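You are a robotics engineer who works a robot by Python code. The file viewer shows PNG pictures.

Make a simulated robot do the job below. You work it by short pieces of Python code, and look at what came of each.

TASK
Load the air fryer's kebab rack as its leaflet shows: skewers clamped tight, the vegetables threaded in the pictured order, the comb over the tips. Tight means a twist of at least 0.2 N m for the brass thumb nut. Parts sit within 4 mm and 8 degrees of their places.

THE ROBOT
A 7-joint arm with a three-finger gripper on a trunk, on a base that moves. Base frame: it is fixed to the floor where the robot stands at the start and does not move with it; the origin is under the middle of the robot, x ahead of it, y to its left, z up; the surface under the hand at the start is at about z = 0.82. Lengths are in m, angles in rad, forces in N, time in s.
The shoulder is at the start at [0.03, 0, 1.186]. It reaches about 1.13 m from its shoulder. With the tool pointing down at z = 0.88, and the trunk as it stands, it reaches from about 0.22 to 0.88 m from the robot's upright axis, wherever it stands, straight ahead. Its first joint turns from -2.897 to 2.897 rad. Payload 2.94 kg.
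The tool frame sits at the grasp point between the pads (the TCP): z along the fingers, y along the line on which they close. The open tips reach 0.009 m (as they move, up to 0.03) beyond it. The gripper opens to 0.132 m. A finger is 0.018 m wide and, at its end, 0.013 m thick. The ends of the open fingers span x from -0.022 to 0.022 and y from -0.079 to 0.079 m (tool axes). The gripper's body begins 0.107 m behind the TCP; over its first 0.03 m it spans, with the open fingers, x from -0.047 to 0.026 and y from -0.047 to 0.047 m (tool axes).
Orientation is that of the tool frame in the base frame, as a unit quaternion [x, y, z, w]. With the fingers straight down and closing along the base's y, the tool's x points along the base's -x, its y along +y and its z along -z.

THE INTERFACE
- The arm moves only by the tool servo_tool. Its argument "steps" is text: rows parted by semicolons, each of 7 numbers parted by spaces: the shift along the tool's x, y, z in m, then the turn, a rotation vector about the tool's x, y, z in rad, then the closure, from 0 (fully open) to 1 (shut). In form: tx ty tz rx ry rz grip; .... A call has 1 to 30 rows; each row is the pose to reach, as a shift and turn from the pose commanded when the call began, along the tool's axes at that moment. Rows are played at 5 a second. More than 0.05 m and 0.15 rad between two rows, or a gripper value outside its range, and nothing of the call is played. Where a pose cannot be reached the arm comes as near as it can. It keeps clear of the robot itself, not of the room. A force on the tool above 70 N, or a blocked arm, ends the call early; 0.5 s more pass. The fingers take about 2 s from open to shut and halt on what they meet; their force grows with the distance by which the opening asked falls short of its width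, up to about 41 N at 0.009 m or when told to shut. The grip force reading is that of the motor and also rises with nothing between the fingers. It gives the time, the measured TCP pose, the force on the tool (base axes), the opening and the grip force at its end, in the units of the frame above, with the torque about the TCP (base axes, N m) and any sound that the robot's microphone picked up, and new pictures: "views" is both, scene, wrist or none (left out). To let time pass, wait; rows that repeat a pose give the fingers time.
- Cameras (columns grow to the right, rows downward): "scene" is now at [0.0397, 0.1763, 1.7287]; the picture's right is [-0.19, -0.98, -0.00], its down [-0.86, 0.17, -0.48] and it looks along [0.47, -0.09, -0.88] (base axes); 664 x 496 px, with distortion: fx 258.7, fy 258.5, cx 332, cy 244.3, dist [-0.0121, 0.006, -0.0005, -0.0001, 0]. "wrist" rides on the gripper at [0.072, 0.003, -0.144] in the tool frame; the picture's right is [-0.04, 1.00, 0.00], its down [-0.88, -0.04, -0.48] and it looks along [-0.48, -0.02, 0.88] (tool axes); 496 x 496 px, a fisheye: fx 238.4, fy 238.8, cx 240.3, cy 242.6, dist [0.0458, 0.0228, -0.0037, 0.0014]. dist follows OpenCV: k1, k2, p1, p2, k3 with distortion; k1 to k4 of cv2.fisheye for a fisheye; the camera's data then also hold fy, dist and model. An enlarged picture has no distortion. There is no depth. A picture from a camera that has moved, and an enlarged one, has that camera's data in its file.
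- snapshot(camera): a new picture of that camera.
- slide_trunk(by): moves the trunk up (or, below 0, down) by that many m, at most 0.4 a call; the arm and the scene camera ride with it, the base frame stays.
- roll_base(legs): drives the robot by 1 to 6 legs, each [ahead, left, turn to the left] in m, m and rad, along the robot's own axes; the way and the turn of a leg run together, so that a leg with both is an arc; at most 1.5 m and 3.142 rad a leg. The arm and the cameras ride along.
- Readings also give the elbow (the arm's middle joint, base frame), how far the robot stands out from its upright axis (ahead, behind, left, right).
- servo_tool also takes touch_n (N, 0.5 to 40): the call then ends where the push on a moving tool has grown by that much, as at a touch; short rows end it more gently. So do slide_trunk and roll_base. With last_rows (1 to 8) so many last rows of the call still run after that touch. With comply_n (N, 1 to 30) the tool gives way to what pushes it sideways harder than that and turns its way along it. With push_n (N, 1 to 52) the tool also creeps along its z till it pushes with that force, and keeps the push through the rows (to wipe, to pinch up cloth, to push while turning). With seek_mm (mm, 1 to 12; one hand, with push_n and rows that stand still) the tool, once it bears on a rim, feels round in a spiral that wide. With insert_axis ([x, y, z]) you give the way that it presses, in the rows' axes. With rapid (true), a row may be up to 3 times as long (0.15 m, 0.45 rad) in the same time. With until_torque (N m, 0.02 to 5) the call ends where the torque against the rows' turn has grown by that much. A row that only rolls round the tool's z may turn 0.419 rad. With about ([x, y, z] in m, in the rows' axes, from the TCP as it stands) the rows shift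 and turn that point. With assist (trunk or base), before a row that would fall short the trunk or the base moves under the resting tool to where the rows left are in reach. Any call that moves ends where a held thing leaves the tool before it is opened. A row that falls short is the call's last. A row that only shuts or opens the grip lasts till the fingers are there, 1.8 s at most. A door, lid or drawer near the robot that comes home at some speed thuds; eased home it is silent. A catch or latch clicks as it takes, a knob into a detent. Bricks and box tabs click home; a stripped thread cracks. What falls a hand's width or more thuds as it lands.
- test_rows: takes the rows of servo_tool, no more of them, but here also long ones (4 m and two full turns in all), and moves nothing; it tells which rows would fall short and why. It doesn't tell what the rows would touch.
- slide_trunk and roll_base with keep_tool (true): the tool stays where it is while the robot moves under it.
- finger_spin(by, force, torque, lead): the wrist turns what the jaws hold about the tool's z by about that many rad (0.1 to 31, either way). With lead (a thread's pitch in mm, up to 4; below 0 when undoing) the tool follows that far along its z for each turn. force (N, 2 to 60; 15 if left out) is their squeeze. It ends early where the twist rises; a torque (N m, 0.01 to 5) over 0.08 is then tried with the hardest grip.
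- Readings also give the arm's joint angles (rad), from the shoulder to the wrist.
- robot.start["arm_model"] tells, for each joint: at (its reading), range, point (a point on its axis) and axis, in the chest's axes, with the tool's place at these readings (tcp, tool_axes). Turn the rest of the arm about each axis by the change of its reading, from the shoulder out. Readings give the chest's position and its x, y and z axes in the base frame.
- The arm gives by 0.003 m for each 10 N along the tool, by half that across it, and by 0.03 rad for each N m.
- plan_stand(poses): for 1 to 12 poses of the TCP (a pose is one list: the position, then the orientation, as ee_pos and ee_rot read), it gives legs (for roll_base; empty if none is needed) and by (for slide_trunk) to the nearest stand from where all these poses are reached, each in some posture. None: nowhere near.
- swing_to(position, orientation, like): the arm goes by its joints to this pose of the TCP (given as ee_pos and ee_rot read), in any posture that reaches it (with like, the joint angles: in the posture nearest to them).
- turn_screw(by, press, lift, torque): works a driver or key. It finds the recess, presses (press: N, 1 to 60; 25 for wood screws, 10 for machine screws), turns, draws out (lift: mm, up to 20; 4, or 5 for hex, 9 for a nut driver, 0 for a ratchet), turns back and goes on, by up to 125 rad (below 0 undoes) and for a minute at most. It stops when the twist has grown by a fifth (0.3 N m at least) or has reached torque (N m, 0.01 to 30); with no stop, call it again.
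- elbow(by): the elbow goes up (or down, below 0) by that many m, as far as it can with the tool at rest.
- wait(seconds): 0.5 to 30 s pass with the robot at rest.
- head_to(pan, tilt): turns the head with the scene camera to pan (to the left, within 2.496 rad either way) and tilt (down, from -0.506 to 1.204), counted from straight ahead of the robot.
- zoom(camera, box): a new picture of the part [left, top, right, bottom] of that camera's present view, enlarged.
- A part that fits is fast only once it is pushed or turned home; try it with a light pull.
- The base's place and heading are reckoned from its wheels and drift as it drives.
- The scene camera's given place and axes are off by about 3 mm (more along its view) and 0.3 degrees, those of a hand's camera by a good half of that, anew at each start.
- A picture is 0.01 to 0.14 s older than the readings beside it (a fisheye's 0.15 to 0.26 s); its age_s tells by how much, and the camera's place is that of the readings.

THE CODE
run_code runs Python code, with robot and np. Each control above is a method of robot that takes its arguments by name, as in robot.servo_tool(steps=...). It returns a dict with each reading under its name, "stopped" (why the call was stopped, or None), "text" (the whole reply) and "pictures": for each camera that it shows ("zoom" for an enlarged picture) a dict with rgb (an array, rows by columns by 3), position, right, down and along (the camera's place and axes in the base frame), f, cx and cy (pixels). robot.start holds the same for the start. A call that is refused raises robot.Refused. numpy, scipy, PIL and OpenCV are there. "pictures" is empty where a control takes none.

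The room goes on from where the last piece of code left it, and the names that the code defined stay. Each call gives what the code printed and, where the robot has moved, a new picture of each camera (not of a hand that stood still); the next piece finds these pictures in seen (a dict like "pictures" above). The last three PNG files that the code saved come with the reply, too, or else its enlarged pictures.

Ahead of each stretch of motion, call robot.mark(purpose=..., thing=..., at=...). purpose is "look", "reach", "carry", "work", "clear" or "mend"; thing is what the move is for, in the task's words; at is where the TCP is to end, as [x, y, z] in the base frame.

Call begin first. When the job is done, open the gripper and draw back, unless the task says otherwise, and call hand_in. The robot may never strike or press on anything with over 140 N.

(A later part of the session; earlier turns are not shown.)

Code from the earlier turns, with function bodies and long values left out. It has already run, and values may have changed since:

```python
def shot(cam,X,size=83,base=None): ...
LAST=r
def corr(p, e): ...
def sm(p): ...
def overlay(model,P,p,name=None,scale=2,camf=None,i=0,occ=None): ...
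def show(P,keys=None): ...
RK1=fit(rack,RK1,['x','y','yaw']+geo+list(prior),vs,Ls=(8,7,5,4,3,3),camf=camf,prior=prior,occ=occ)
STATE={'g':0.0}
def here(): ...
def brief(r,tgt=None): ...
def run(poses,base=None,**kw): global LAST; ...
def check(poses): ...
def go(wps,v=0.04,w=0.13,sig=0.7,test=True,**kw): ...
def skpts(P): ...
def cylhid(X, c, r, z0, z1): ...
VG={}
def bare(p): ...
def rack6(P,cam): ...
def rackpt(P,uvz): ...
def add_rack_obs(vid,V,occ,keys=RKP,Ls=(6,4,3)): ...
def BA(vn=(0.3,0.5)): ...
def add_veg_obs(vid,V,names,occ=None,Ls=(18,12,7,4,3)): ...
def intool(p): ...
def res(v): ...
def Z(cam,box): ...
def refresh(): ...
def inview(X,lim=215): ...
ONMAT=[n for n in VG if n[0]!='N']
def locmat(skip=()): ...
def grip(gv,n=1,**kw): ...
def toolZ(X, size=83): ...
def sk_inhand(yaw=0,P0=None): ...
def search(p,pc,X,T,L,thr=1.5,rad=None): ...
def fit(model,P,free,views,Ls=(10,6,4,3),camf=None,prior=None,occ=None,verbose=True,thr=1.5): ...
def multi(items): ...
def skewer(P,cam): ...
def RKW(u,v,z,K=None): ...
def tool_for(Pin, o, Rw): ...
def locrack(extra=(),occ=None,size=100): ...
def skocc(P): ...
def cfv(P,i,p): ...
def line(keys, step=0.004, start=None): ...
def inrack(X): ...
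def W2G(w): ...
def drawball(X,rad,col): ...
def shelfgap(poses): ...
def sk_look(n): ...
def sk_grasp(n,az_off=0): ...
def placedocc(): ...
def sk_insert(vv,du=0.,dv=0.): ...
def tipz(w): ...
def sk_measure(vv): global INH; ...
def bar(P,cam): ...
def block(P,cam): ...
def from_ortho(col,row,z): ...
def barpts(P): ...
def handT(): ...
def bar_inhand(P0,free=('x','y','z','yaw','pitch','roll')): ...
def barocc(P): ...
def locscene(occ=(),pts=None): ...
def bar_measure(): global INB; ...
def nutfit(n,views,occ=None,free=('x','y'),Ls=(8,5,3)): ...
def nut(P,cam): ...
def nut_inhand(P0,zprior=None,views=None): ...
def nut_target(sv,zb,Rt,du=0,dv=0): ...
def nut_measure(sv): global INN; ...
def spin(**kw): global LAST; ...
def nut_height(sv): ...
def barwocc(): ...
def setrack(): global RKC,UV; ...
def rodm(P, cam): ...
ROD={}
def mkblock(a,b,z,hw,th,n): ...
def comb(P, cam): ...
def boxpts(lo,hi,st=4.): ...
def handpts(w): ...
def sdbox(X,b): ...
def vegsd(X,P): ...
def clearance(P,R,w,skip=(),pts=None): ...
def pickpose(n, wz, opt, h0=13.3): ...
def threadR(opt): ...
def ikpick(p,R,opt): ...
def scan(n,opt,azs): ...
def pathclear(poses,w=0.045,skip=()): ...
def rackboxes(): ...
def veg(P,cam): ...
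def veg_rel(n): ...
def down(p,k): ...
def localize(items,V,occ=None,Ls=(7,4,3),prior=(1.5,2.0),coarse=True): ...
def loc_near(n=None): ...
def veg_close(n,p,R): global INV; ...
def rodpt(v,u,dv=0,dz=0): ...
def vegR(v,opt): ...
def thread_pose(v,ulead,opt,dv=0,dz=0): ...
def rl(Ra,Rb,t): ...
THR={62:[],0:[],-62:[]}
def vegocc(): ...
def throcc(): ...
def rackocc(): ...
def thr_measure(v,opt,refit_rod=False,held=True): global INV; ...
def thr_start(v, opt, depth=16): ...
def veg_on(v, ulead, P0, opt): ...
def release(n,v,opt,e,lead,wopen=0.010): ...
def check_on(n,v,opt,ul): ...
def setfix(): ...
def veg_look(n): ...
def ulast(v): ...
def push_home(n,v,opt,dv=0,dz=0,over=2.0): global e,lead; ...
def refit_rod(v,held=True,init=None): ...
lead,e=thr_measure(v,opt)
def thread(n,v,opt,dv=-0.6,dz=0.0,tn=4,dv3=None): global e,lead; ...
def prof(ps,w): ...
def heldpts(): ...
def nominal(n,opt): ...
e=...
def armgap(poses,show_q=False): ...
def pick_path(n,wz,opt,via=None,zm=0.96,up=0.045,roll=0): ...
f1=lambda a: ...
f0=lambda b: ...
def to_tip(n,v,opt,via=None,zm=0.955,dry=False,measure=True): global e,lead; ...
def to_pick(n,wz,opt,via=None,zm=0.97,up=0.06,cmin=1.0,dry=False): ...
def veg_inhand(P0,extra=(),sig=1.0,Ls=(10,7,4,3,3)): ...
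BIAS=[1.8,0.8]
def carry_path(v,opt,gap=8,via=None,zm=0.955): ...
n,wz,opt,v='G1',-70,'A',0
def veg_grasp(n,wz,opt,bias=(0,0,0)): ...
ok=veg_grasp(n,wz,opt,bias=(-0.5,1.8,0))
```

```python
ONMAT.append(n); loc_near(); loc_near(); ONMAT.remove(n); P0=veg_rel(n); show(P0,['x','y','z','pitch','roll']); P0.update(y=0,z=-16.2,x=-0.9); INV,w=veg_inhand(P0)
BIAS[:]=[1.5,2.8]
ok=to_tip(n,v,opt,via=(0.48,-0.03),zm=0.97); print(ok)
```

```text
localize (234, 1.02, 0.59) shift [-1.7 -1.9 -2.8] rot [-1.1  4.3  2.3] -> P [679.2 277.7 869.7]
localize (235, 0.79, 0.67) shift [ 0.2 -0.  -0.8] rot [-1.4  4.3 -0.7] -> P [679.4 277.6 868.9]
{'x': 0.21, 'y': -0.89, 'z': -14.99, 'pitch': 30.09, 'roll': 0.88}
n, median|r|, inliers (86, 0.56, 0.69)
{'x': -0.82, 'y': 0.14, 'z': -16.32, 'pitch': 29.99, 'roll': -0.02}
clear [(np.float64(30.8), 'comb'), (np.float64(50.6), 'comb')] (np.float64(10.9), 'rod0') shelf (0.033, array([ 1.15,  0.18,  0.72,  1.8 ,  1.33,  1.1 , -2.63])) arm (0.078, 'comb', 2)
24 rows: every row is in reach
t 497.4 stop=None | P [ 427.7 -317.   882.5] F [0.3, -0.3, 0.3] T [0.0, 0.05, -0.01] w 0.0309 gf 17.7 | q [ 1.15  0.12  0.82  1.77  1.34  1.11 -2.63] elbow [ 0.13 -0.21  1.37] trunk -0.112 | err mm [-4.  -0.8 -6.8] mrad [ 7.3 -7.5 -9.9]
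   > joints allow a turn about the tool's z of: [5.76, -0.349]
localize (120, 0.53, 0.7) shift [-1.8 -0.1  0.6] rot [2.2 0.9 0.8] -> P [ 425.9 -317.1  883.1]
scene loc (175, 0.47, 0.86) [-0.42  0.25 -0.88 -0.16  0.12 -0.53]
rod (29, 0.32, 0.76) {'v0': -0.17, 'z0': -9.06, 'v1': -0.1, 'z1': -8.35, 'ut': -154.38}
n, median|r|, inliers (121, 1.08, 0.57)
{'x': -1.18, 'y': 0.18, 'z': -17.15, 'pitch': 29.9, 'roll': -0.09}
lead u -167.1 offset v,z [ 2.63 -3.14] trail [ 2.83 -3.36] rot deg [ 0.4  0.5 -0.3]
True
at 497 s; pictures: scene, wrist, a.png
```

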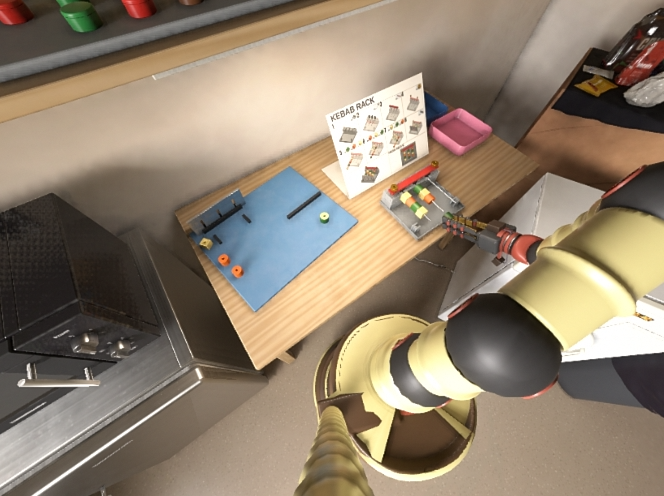

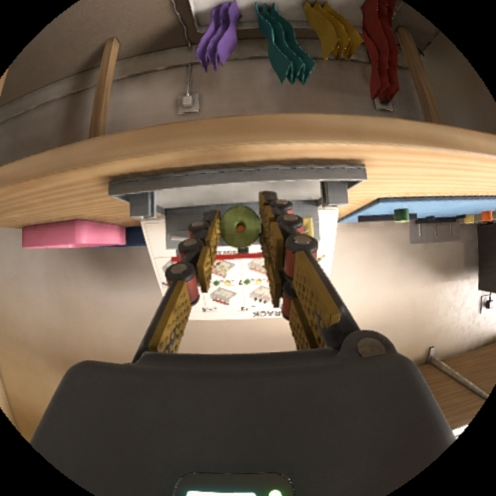

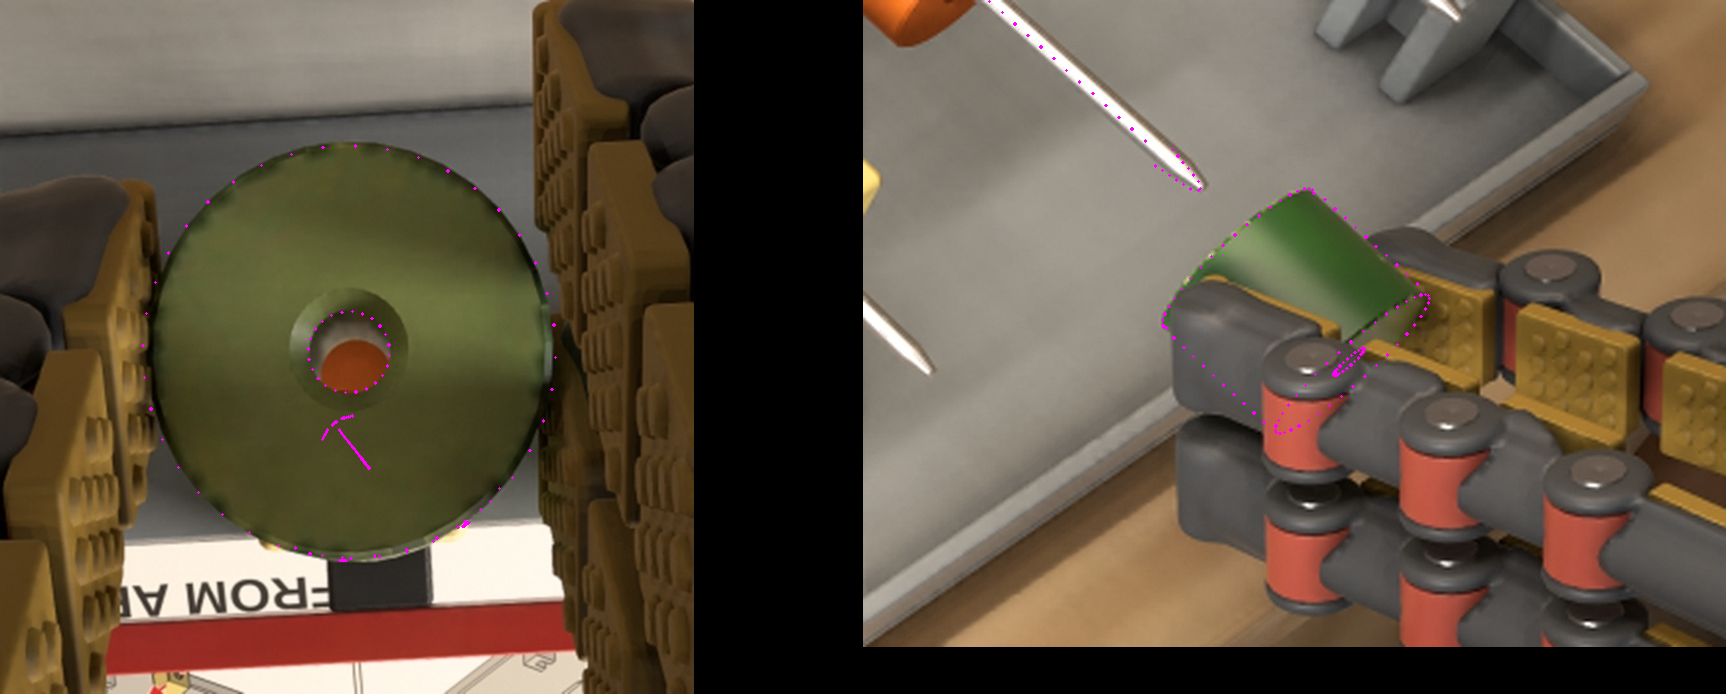

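```python
ROD[0].update(z1=-9.2,z0=-9.2,v0=0.0,v1=-0.3)
ok=thread(n,v,opt,dv=-1.0,dz=-0.4,tn=4,dv3=-1.4); print(ok); print(e)
```

```text
15 rows; clear (np.float64(11.1), 'thr62')
t 501.2 stop=stopped in row 15: the force on the tool changed by as much as was asked; the commanded pose now lies on the row's line, as far along as the tool got | P [ 489.6 -292.7  886.2] F [-1.0, -1.4, 0.1] T [0.02, -0.04, -0.03] w 0.0309 gf 17.7 | q [ 1.01  0.12  0.82  1.73  1.44  1.05 -2.59] elbow [ 0.16 -0.2   1.37] trunk -0.116 | err mm [-2.   0.8  0.3] mrad [ 1.2 -2.3 -3. ]
   > joints allow a turn about the tool's z of: [5.76, -0.524]
   > stopped in row 15: the force on the tool changed by as much as was asked; the commanded pose now lies on the row's line, as far along as the tool got
localize (176, 0.67, 0.68) shift [-0.9 -0.4  0.2] rot [-0.8  1.   0.9] -> P [ 488.7 -293.1  886.4]
scene loc (165, 0.5, 0.84) [-0.5   0.21 -0.97 -0.15  0.12 -0.39]
rod (19, 0.57, 0.58) {'v0': 0.04, 'z0': -9.21, 'v1': -0.42, 'z1': -9.42, 'ut': -154.38}
n, median|r|, inliers (119, 0.78, 0.66)
{'x': -0.91, 'y': 0.17, 'z': -16.83, 'pitch': 30.21, 'roll': 0.08}
lead u -100.4 offset v,z [-0.04 -0.06] trail [ 0.09 -0.23] rot deg [0.3 0.4 0. ]
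gap to the one before -0.2
True
[-0.     -0.042  -0.0608]
at 502 s; pictures: scene, wrist, a.png
```

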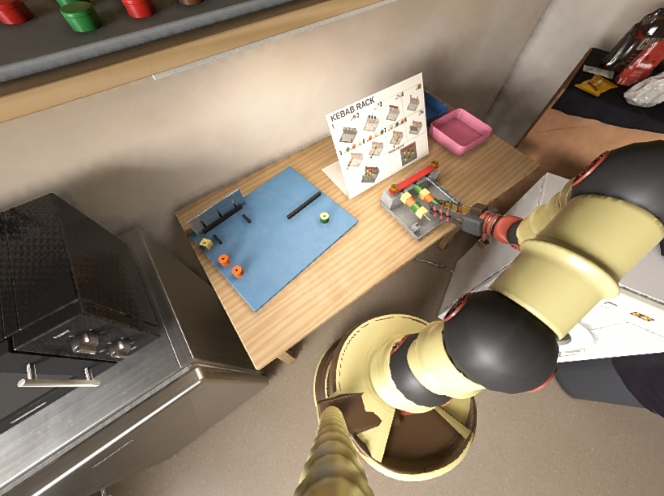

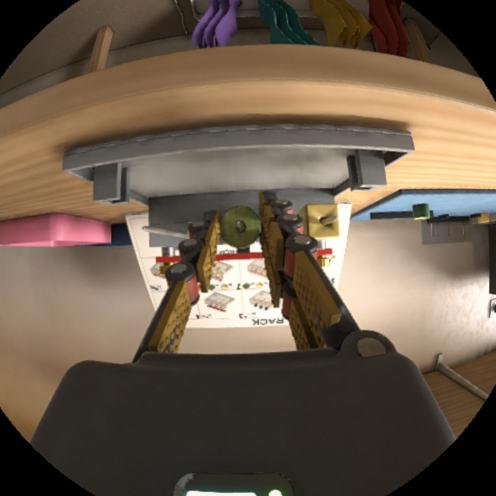

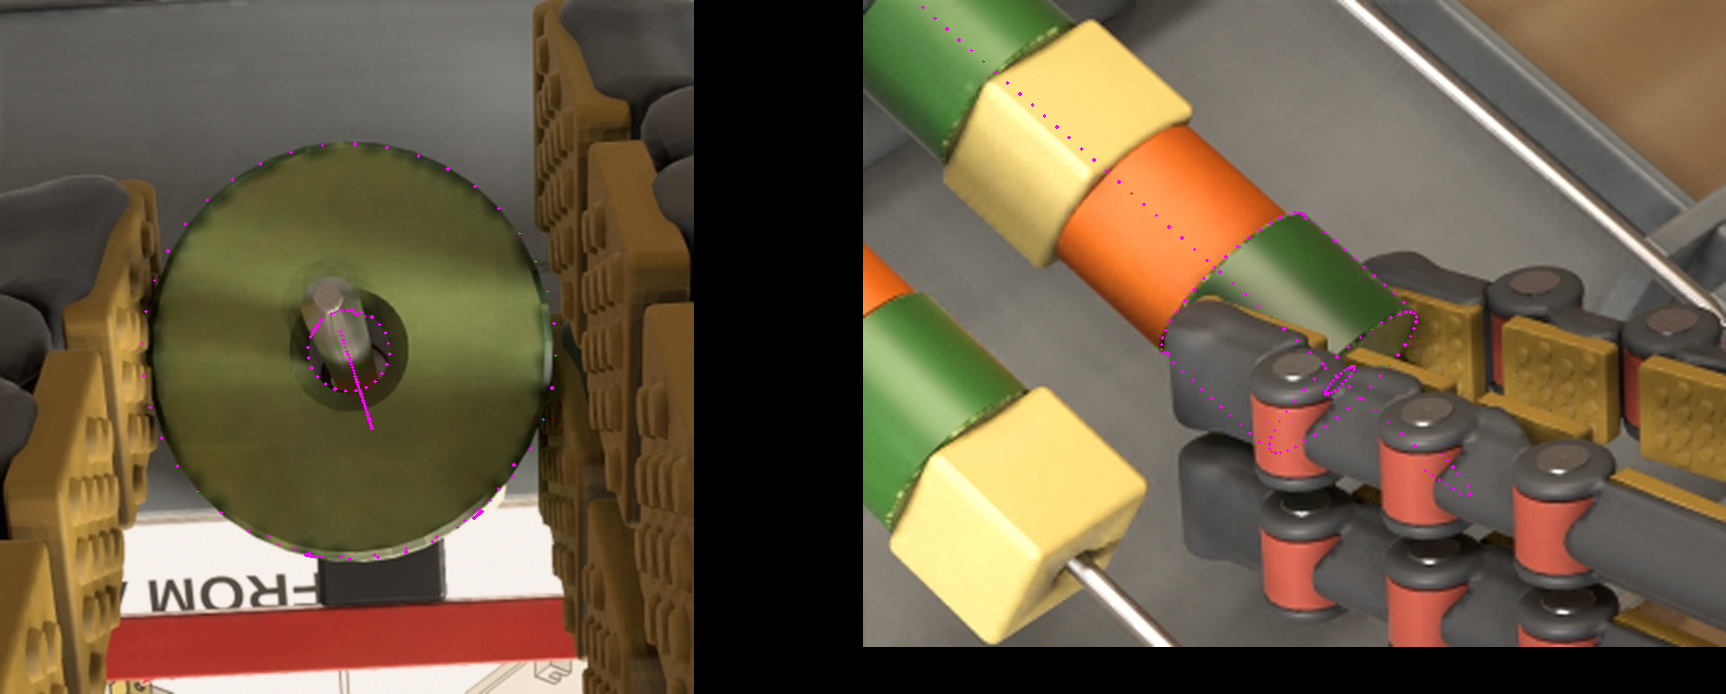

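```python
release(n,v,opt,np.array([0,0.5,0.0]),lead,wopen=0.010); print(THR[0]); setfix()
for n_ in('O2','O1'):
    for w_ in (-130,-115,-100,-85,-70,-55,-40):
        ps,p=pick_path(n_,w_,'A',(0.45,0.05),0.975,0.07); pp,RR=pickpose(n_,w_,'A'); ps2=ps+[(pp,RR,0)]
        print(n_,w_,len(ps),clearance(pp,RR,0.043,skip=(n_,)),armgap(ps2),shelfgap(ps2))
```

```text
t 503.4 stop=None | P [ 491.3 -292.5  884.6] F [-0.3, 0.1, -1.0] T [0.01, 0.0, 0.03] w 0.0415 gf 0.1 | q [ 1.    0.13  0.82  1.72  1.44  1.05 -2.59] elbow [ 0.16 -0.2   1.37] trunk -0.116 | err mm [ 2.4  0.9 -1.1] mrad [ 1.6 -0.3  6.9]
   > joints allow a turn about the tool's z of: [5.76, -0.524]
localize (167, 0.75, 0.72) shift [-1.2 -0.2  0.9] rot [-0.5  1.2  1.1] -> P [ 490.  -292.7  885.5]
scene loc (160, 0.49, 0.86) [-0.33  0.18 -0.87 -0.16  0.1  -0.47]
n, median|r|, inliers (129, 1.15, 0.51)
G1 on skewer 0 lead u -100.4 {'x': 1.56, 'y': 0.13, 'z': 0.05}
[('G3', np.float64(-23.69288137486238), 25.5), ('Y2', np.float64(-48.869377959678246), np.float64(26.229146469531827)), ('O4', np.float64(-75.46832216683926), np.float64(25.06148679231527)), ('G1', np.float64(-100.41338943368208), 25.5)]
O2 -130 24 (np.float64(32.4), 'O1') (0.109, 'comb', 2) (0.039, array([-0.83,  0.76,  0.08,  1.42, -0.02,  1.4 , -0.03]))
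O2 -115 24 (np.float64(28.6), 'O1') (0.097, 'mw', 2) (0.045, array([-0.89,  0.74,  0.09,  1.44, -0.13,  1.38, -0.19]))
O2 -100 24 (np.float64(21.0), 'O1') (0.072, 'mw', 1) (0.054, array([-0.94,  0.71,  0.11,  1.47, -0.23,  1.33, -0.35]))
O2 -85 24 (np.float64(12.0), 'O1') (0.056, 'mw', 2) (0.067, array([-0.98,  0.66,  0.14,  1.53, -0.33,  1.26, -0.5 ]))
O2 -70 24 (np.float64(5.9), 'O1') (0.048, 'mw', 2) (0.081, array([-1.02,  0.6 ,  0.17,  1.6 , -0.44,  1.16, -0.64]))
O2 -55 24 (np.float64(7.1), 'O1') (0.05, 'mw', 2) (0.099, array([-1.06,  0.53,  0.2 ,  1.69, -0.55,  1.04, -0.76]))
O2 -40 24 (np.float64(12.1), 'O1') (0.061, 'mw', 1) (0.117, array([-1.08,  0.46,  0.22,  1.79, -0.67,  0.91, -0.88]))
O1 -130 25 (np.float64(22.6), 'O2') (0.078, 'comb', 2) (0.032, array([-0.82,  0.92,  0.02,  1.19, -0.02,  1.54, -0.04]))
O1 -115 25 (np.float64(16.1), 'O2') (0.079, 'mw', 1) (0.035, array([-0.87,  0.9 ,  0.03,  1.21, -0.13,  1.51, -0.22]))
O1 -100 25 (np.float64(8.0), 'O2') (0.055, 'mw', 2) (0.041, array([-0.92,  0.86,  0.05,  1.25, -0.23,  1.45, -0.39]))
O1 -85 25 (np.float64(5.0), 'O2') (0.038, 'mw', 2) (0.051, array([-0.96,  0.8 ,  0.08,  1.33, -0.34,  1.36, -0.55]))
O1 -70 25 (np.float64(10.2), 'O2') (0.03, 'mw', 1) (0.061, array([-1.  ,  0.74,  0.11,  1.42, -0.44,  1.24, -0.7 ]))
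O1 -55 25 (np.float64(11.0), 'O2') (0.032, 'mw', 1) (0.074, array([-1.02,  0.66,  0.14,  1.52, -0.54,  1.11, -0.84]))
O1 -40 25 (np.float64(5.9), 'O2') (0.043, 'mw', 1) (0.086, array([-1.04,  0.59,  0.17,  1.62, -0.64,  0.97, -0.97]))
at 503 s; pictures: scene, wrist, a.png
```

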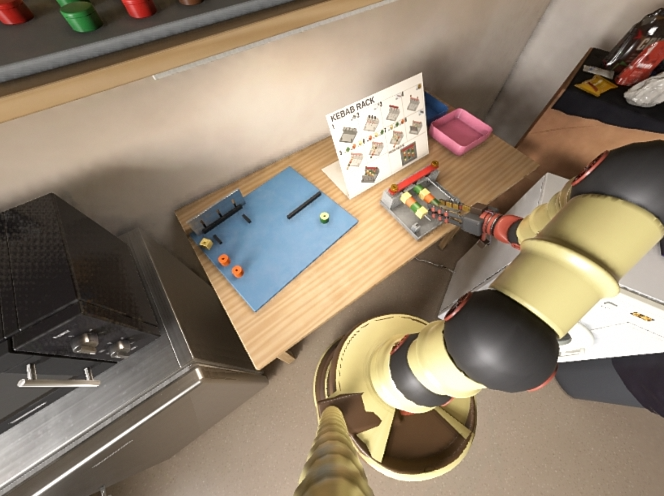

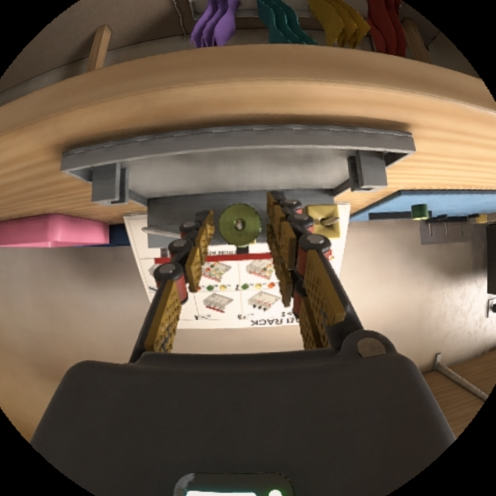

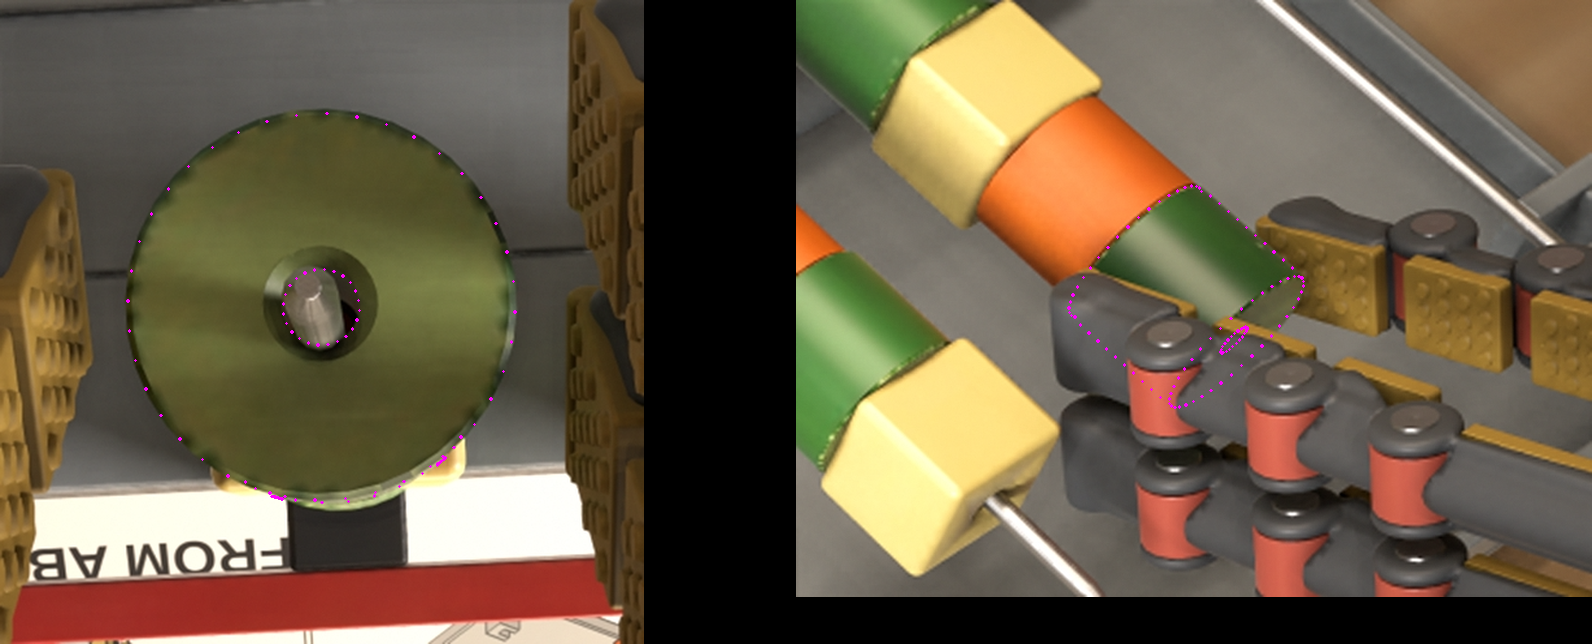

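```python
n,wz,opt,v='O2',-92,'A',-62
ok=to_pick(n,wz,opt,via=(0.46,0.05),zm=0.975,up=0.07); print(ok)
```

```text
clear [(4.6, 'thr0'), (4.7, 'thr0'), (14.3, 'thr0'), (25.4, 'thr62'), (27.0, 'thr62'), (39.1, 'thr62'), (47.0, 'thr62'), (55.6, 'nut1'), (70.4, 'nut1'), (96.5, 'nut1'), (129.6, 'nut1'), (119.5, 'G2'), (109.0, 'G2'), (101.9, 'G2'), (105.9, 'G2'), (119.0, 'G2'), (136.5, 'rail'), (114.3, 'O2'), (83.3, 'O2'), (57.0, 'O2'), (42.1, 'O2'), (32.4, 'O2'), (18.1, 'O2'), (12.9, 'O2')] shelf (0.06, array([-0.96,  0.65,  0.11,  1.5 , -0.28,  1.34, -0.44])) arm (0.063, 'mw', 2)
24 rows: every row is in reach
t 509.4 stop=None | P [408.  409.1 900.9] F [0.3, -0.7, 0.5] T [-0.03, 0.04, -0.04] w 0.0415 gf 0.1 | q [-0.96  0.58  0.2   1.47 -0.29  1.34 -0.44] elbow [0.21 0.26 1.37] trunk -0.116 | err mm [ 3.5 -1.5 -1.5] mrad [-1.6 -8.2 -0.8]
   > joints allow a turn about the tool's z of: [3.316, -2.443]
localize (212, 0.47, 0.84) shift [-0.4  0.2  1. ] rot [ 1.1 -2.2  1.5] -> P [407.6 409.3 902. ]
n, median|r|, inliers (95, 0.66, 0.84)
O2 change [0.09, -0.02]
True
at 509 s; pictures: scene, wrist, a.png
```

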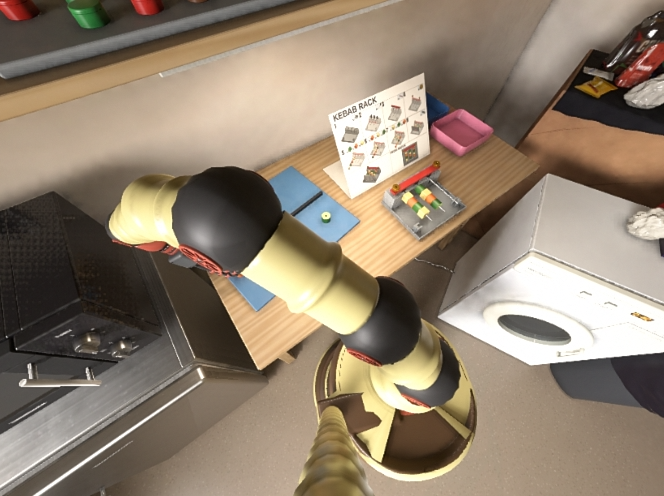

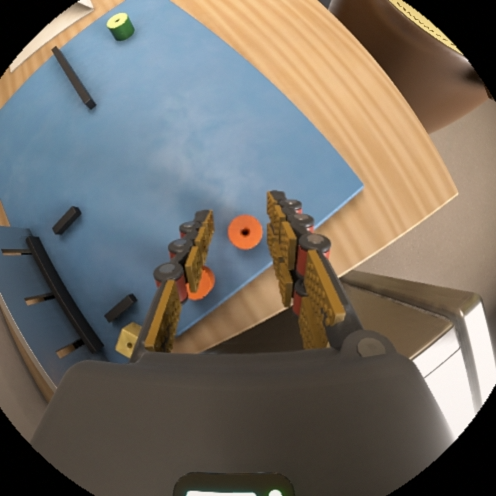

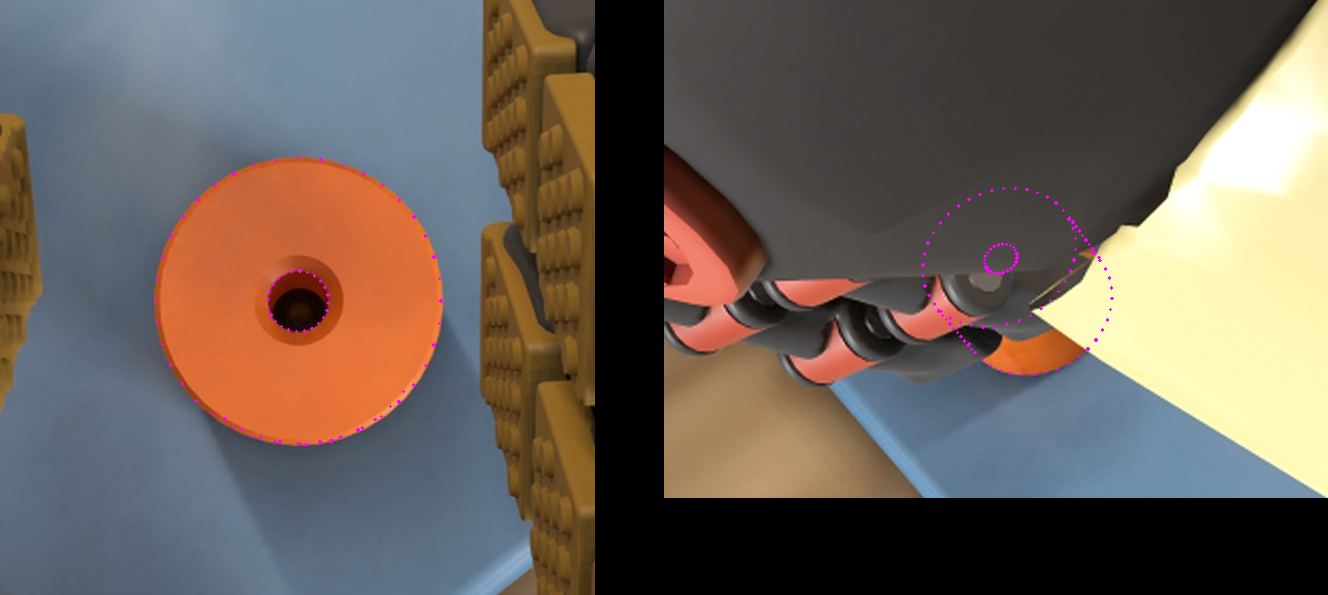

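```python
def veg_close(n,p,R):
    global INV
    Ph,Rh=here(); wd=2*VG[n]['r']*1e-3; d=p-Ph; d[2]=min(d[2],0)*0.7 if d[2]<0 else d[2]*0.5
    ps=([(Ph+d,Rh,STATE['g'])] if np.linalg.norm(d)>0.0015 else [])
    pe=ps[0][0] if ps else Ph
    r=run(ps+[(pe,Rh,W2G(wd-0.006))])
    V=loc_near(); ONMAT.remove(n); P0=veg_rel(n); show(P0,['x','y','z','yaw','pitch','roll']); P0['y']=0
    INV,w=veg_inhand(P0); overlay(veg,INV,w,'a.png',scale=1.2)
ok=veg_grasp(n,wz,opt,bias=(0,0.5,0)); print(ok)
Vs,ds=locscene(rackocc()); s=corr(shot('scene',RKW(-80,0,-10),90),ds); overlay(multi([(rodm,ROD[k]) for k in ROD]),{},s,'b.png',scale=1.8)
```

```text
clear at grip (np.float64(16.2), 'O1')
t 511.2 stop=None | P [404.3 411.  869.5] F [0.0, -0.1, -0.2] T [0.03, -0.02, 0.01] w 0.0415 gf 0.1 | q [-0.96  0.62  0.22  1.47 -0.28  1.3  -0.43] elbow [0.21 0.26 1.36] trunk -0.116 | err mm [-0.3 -0.1 -0.9] mrad [-2.8  3.6 -1.8]
   > joints allow a turn about the tool's z of: [3.316, -2.443]
localize (184, 0.5, 0.83) shift [-1.3 -0.4  2.2] rot [ 1.  -3.4  2.3] -> P [403.  410.6 871.7]
left to go, world [ 1.5972 -0.0106 -1.2732]
t 512.3 stop=None | P [404.8 412.2 868.3] F [0.8, -0.3, -0.5] T [-0.02, -0.03, -0.01] w 0.0289 gf 17.9 | q [-0.96  0.62  0.22  1.46 -0.28  1.3  -0.43] elbow [0.22 0.27 1.35] trunk -0.116 | err mm [ 0.2  1.6 -2.9] mrad [-2.8  4.5 -2.5]
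   > joints allow a turn about the tool's z of: [3.316, -2.443]
localize (179, 0.62, 0.74) shift [-0.2 -0.8  1.7] rot [1.2 1.1 1.5] -> P [404.6 411.4 870. ]
{'x': -0.4, 'y': 0.14, 'z': -16.36, 'yaw': 0.22, 'pitch': 30.21, 'roll': 0.44}
n, median|r|, inliers (87, 0.62, 0.69)
{'x': -0.45, 'y': 0.16, 'z': -16.42, 'pitch': 29.97, 'roll': 0.29}
True
scene loc (178, 0.45, 0.87) [-0.29  0.35 -0.91 -0.11  0.05 -0.71]
at 512 s; pictures: scene, wrist, a.png, b.png
```

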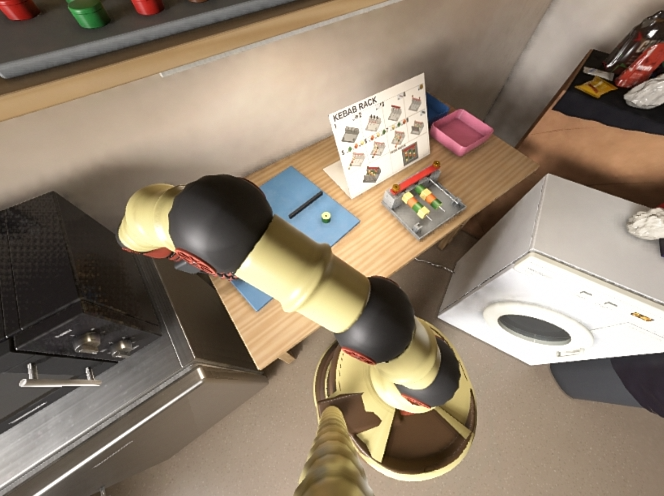

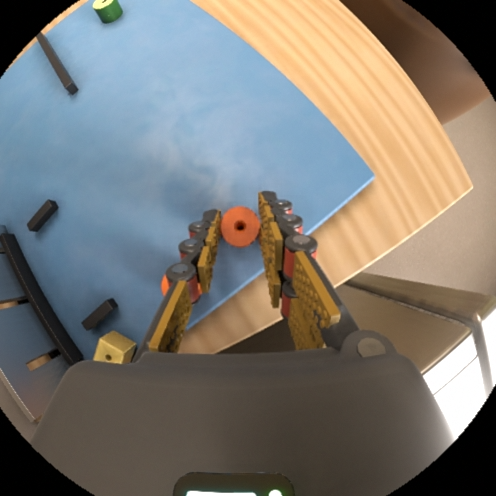

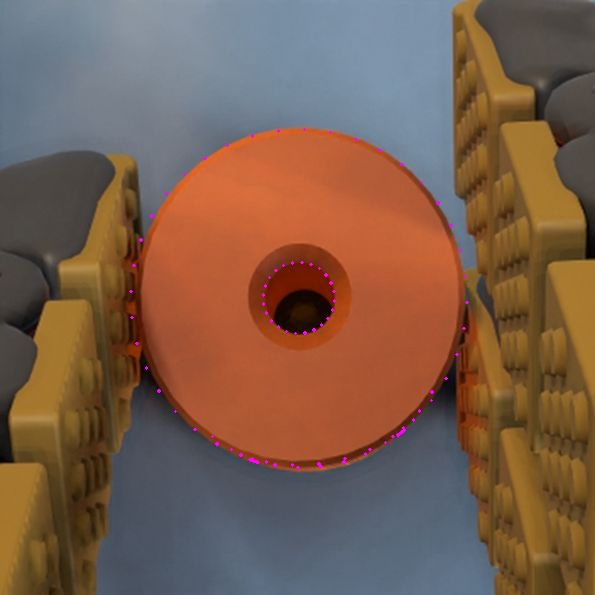

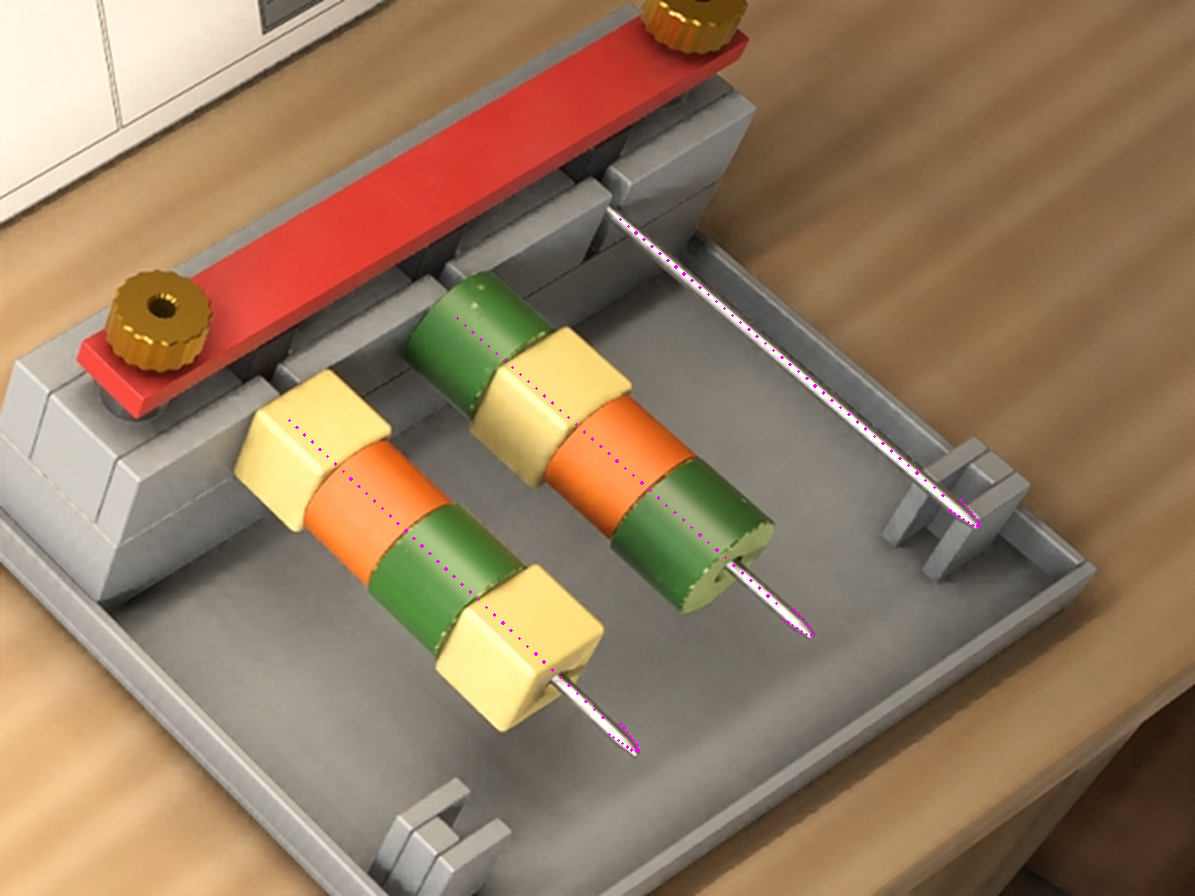

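```python
BIAS[:]=[0.8,2.5]
for via in [(0.44,0.0),(0.42,-0.02)]:
    ps,pt=carry_path(v,opt,via=via,zm=0.97); pts=np.concatenate([handpts(LAST['width']),heldpts()]); print(len(ps),[(float(a),b) for a,b in [clearance(p,R,0,(),pts) for p,R,g in ps]]); print(armgap(ps,via[0]==0.44),shelfgap(ps))
```

```text
27 [(20.5, 'O1'), (29.0, 'O1'), (45.5, 'O1'), (75.8, 'O1'), (110.5, 'O1'), (146.1, 'O1'), (142.6, 'rail'), (128.6, 'G2'), (112.0, 'G2'), (101.7, 'G2'), (102.5, 'G2'), (112.9, 'G2'), (131.1, 'G2'), (131.7, 'nut1'), (108.8, 'nut1'), (90.8, 'nut1'), (61.7, 'thr62'), (34.1, 'thr62'), (17.8, 'thr62'), (22.2, 'thr62'), (26.6, 'rod0'), (29.4, 'rod0'), (36.0, 'rod-62'), (30.9, 'rod-62'), (21.0, 'rod-62'), (11.5, 'rod-62'), (7.9, 'rod-62')]
[[-0.96  0.62  0.22  1.46 -0.29  1.31 -0.44]
 [-0.95  0.59  0.21  1.47 -0.28  1.33 -0.45]
 [-0.93  0.52  0.22  1.54 -0.29  1.29 -0.44]
 [-0.88  0.41  0.24  1.65 -0.3   1.19 -0.42]
 [-0.82  0.31  0.27  1.76 -0.31  1.08 -0.41]
 [-0.76  0.21  0.29  1.86 -0.32  0.98 -0.4 ]
 [-0.68  0.11  0.31  1.95 -0.32  0.88 -0.41]
 [-0.59  0.02  0.32  2.04 -0.32  0.79 -0.45]
 [-0.49 -0.05  0.32  2.11 -0.29  0.7  -0.51]
 [-0.37 -0.12  0.33  2.18 -0.24  0.62 -0.61]
 [-0.24 -0.17  0.32  2.23 -0.15  0.55 -0.76]
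 [-0.1  -0.21  0.32  2.27  0.01  0.49 -0.98]
 [ 0.06 -0.24  0.32  2.29  0.22  0.46 -1.27]
 [ 0.22 -0.26  0.36  2.28  0.48  0.46 -1.59]
 [ 0.38 -0.27  0.43  2.25  0.71  0.5  -1.89]
 [ 0.54 -0.27  0.5   2.2   0.88  0.57 -2.13]
 [ 0.68 -0.24  0.56  2.14  0.99  0.66 -2.29]
 [ 0.8  -0.19  0.6   2.08  1.06  0.75 -2.4 ]
 [ 0.91 -0.12  0.62  2.01  1.11  0.84 -2.47]
 [ 0.99 -0.04  0.63  1.93  1.14  0.92 -2.5 ]
 [ 1.07  0.05  0.64  1.85  1.16  1.   -2.52]
 [ 1.13  0.14  0.64  1.77  1.18  1.08 -2.51]
 [ 1.18  0.23  0.63  1.69  1.21  1.14 -2.5 ]
 [ 1.19  0.29  0.64  1.65  1.23  1.16 -2.51]
 [ 1.17  0.31  0.65  1.64  1.26  1.14 -2.53]
 [ 1.15  0.32  0.65  1.63  1.28  1.13 -2.53]
 [ 1.14  0.32  0.65  1.63  1.28  1.13 -2.53]]
(0.062, 'mw', 2) (0.065, array([ 1.14,  0.32,  0.65,  1.63,  1.28,  1.13, -2.53]))
27 [(20.6, 'O1'), (29.1, 'O1'), (46.1, 'O1'), (76.8, 'O1'), (111.7, 'O1'), (148.1, 'O1'), (150.0, 'rail'), (135.6, 'G2'), (121.5, 'G2'), (113.3, 'G2'), (114.8, 'G2'), (124.2, 'G2'), (141.2, 'G2'), (145.3, 'nut1'), (122.8, 'nut1'), (99.3, 'thr62'), (66.3, 'thr62'), (38.1, 'thr62'), (21.1, 'thr62'), (26.4, 'rod62'), (27.9, 'rod0'), (31.3, 'rod0'), (36.7, 'rod-62'), (30.8, 'rod-62'), (20.9, 'rod-62'), (11.5, 'rod-62'), (7.9, 'rod-62')]
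(0.062, 'mw', 2) (0.066, array([ 1.14,  0.33,  0.63,  1.65,  1.28,  1.13, -2.54]))
at 512 s; pictures: none, as the robot has not moved
```

```python
ok=to_tip(n,v,opt,via=(0.435,-0.01),zm=0.975); print(ok)
```

```text
clear [(np.float64(20.6), 'O1'), (np.float64(29.1), 'O1')] (np.float64(11.5), 'rod-62') shelf (0.065, array([ 1.14,  0.33,  0.63,  1.64,  1.28,  1.13, -2.54])) arm (0.062, 'mw', 2)
27 rows: every row is in reach
t 518.7 stop=None | P [ 456.2 -374.1  889. ] F [0.4, -0.1, -0.5] T [0.0, 0.02, 0.0] w 0.0289 gf 16.3 | q [ 1.15  0.26  0.74  1.61  1.28  1.13 -2.53] elbow [ 0.14 -0.25  1.36] trunk -0.116 | err mm [-1.7  0.8 -0.4] mrad [ 0.3  4.6 -6.7]
   > joints allow a turn about the tool's z of: [5.585, -0.524]
localize (91, 1.33, 0.49) shift [-1.4 -2.8  0.2] rot [-0.3 -0.2 -0.2] -> P [ 454.8 -376.9  889.1]
scene loc (178, 0.48, 0.88) [-0.26  0.24 -0.8  -0.09  0.02 -0.49]
rod (53, 0.56, 0.81) {'v0': -63.19, 'z0': -8.58, 'v1': -63.01, 'z1': -8.57, 'ut': -154.86}
n, median|r|, inliers (107, 0.95, 0.56)
{'x': -0.36, 'y': 0.08, 'z': -16.39, 'pitch': 30.03, 'roll': 0.11}
lead u -166.6 offset v,z [0.12 2.07] trail [0.21 2.14] rot deg [ 0.2 -0.2 -0.1]
True
at 519 s; pictures: scene, wrist, a.png
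```

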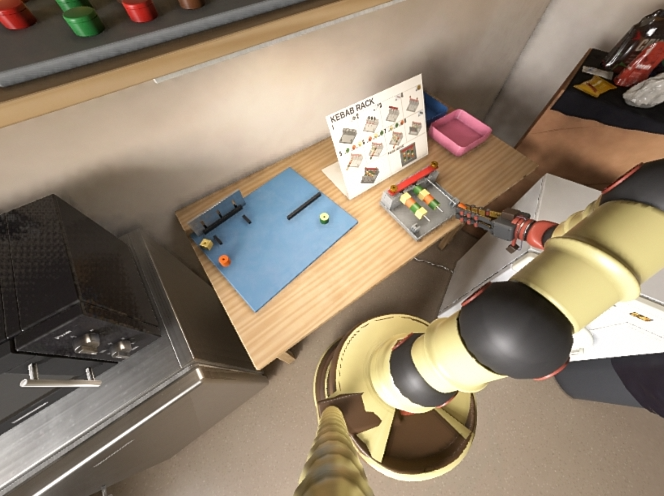

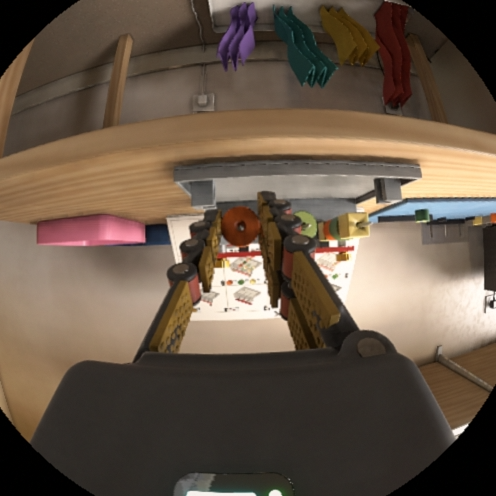

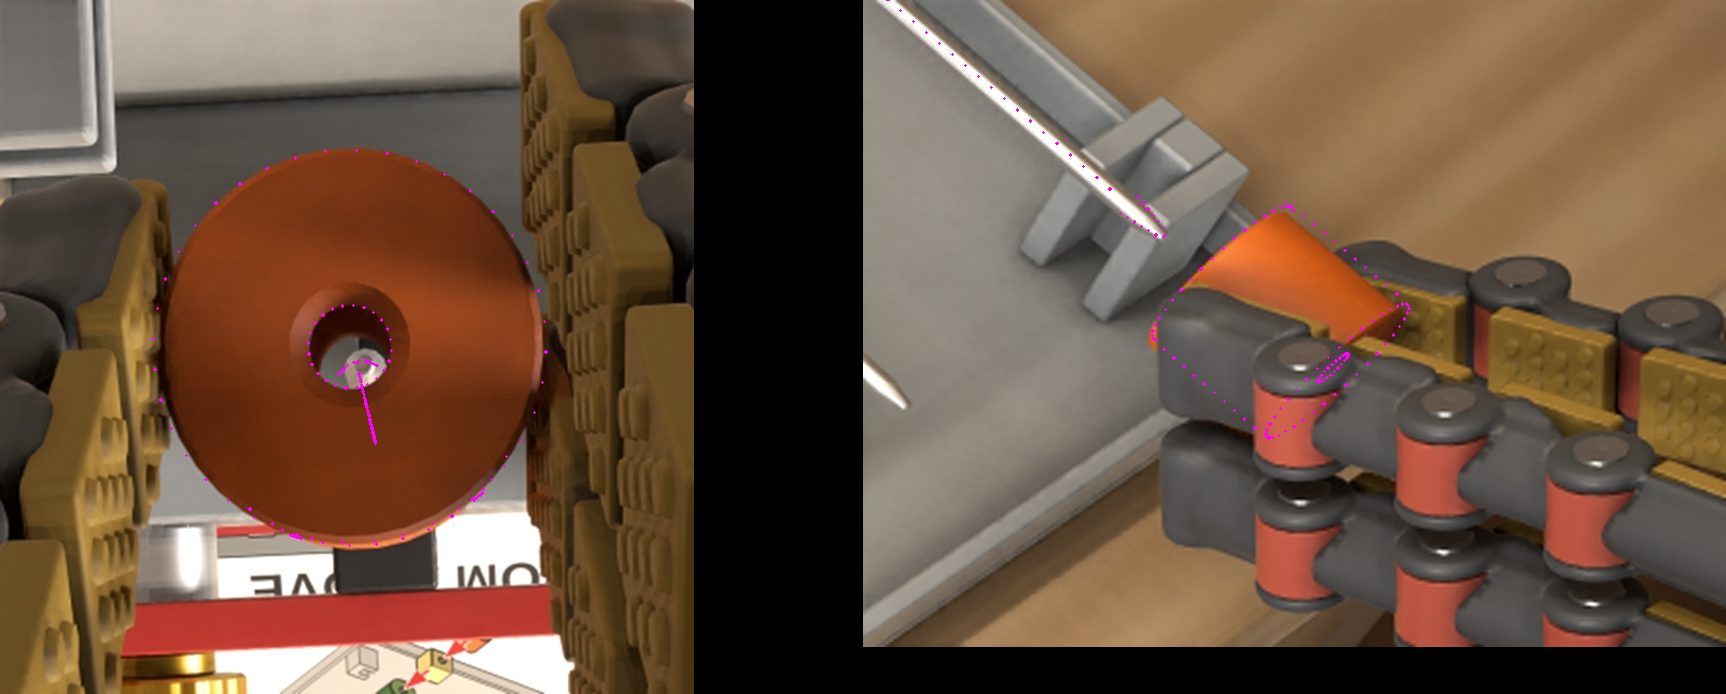

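```python
lead,e=thr_measure(v,opt); lead,e=thr_measure(v,opt)
w2=shot('wrist',RKW(-100,-10,-15),260); overlay(multi([(rack6,RK1)]+[(rodm,ROD[k]) for k in ROD]),{},w2,'b.png',scale=2.4)
```

```text
localize (95, 1.35, 0.43) shift [-0.3 -1.  -0.4] rot [2.1 1.3 0.4] -> P [ 454.5 -377.9  888.7]
scene loc (177, 0.46, 0.88) [-0.26  0.24 -0.81 -0.09  0.01 -0.49]
rod (52, 0.57, 0.81) {'v0': -63.19, 'z0': -8.58, 'v1': -62.99, 'z1': -8.57, 'ut': -154.86}
n, median|r|, inliers (107, 1.26, 0.49)
{'x': -0.59, 'y': 0.05, 'z': -16.71, 'pitch': 30.2, 'roll': 0.17}
lead u -166.9 offset v,z [-0.62  1.74] trail [-0.51  1.75] rot deg [ 0.2 -0.  -0.2]
localize (91, 0.89, 0.62) shift [ 0.  -0.2  0.2] rot [1.9 1.2 0.8] -> P [ 454.6 -378.   888.9]
scene loc (178, 0.46, 0.87) [-0.26  0.24 -0.8  -0.09  0.03 -0.51]
rod (52, 0.56, 0.83) {'v0': -63.18, 'z0': -8.59, 'v1': -63.03, 'z1': -8.56, 'ut': -154.86}
n, median|r|, inliers (108, 1.11, 0.51)
{'x': -0.61, 'y': 0.09, 'z': -16.87, 'pitch': 30.15, 'roll': 0.17}
lead u -166.8 offset v,z [-0.77  1.8 ] trail [-0.68  1.84] rot deg [ 0.2 -0.1 -0.4]
at 519 s; pictures: a.png, b.png
```

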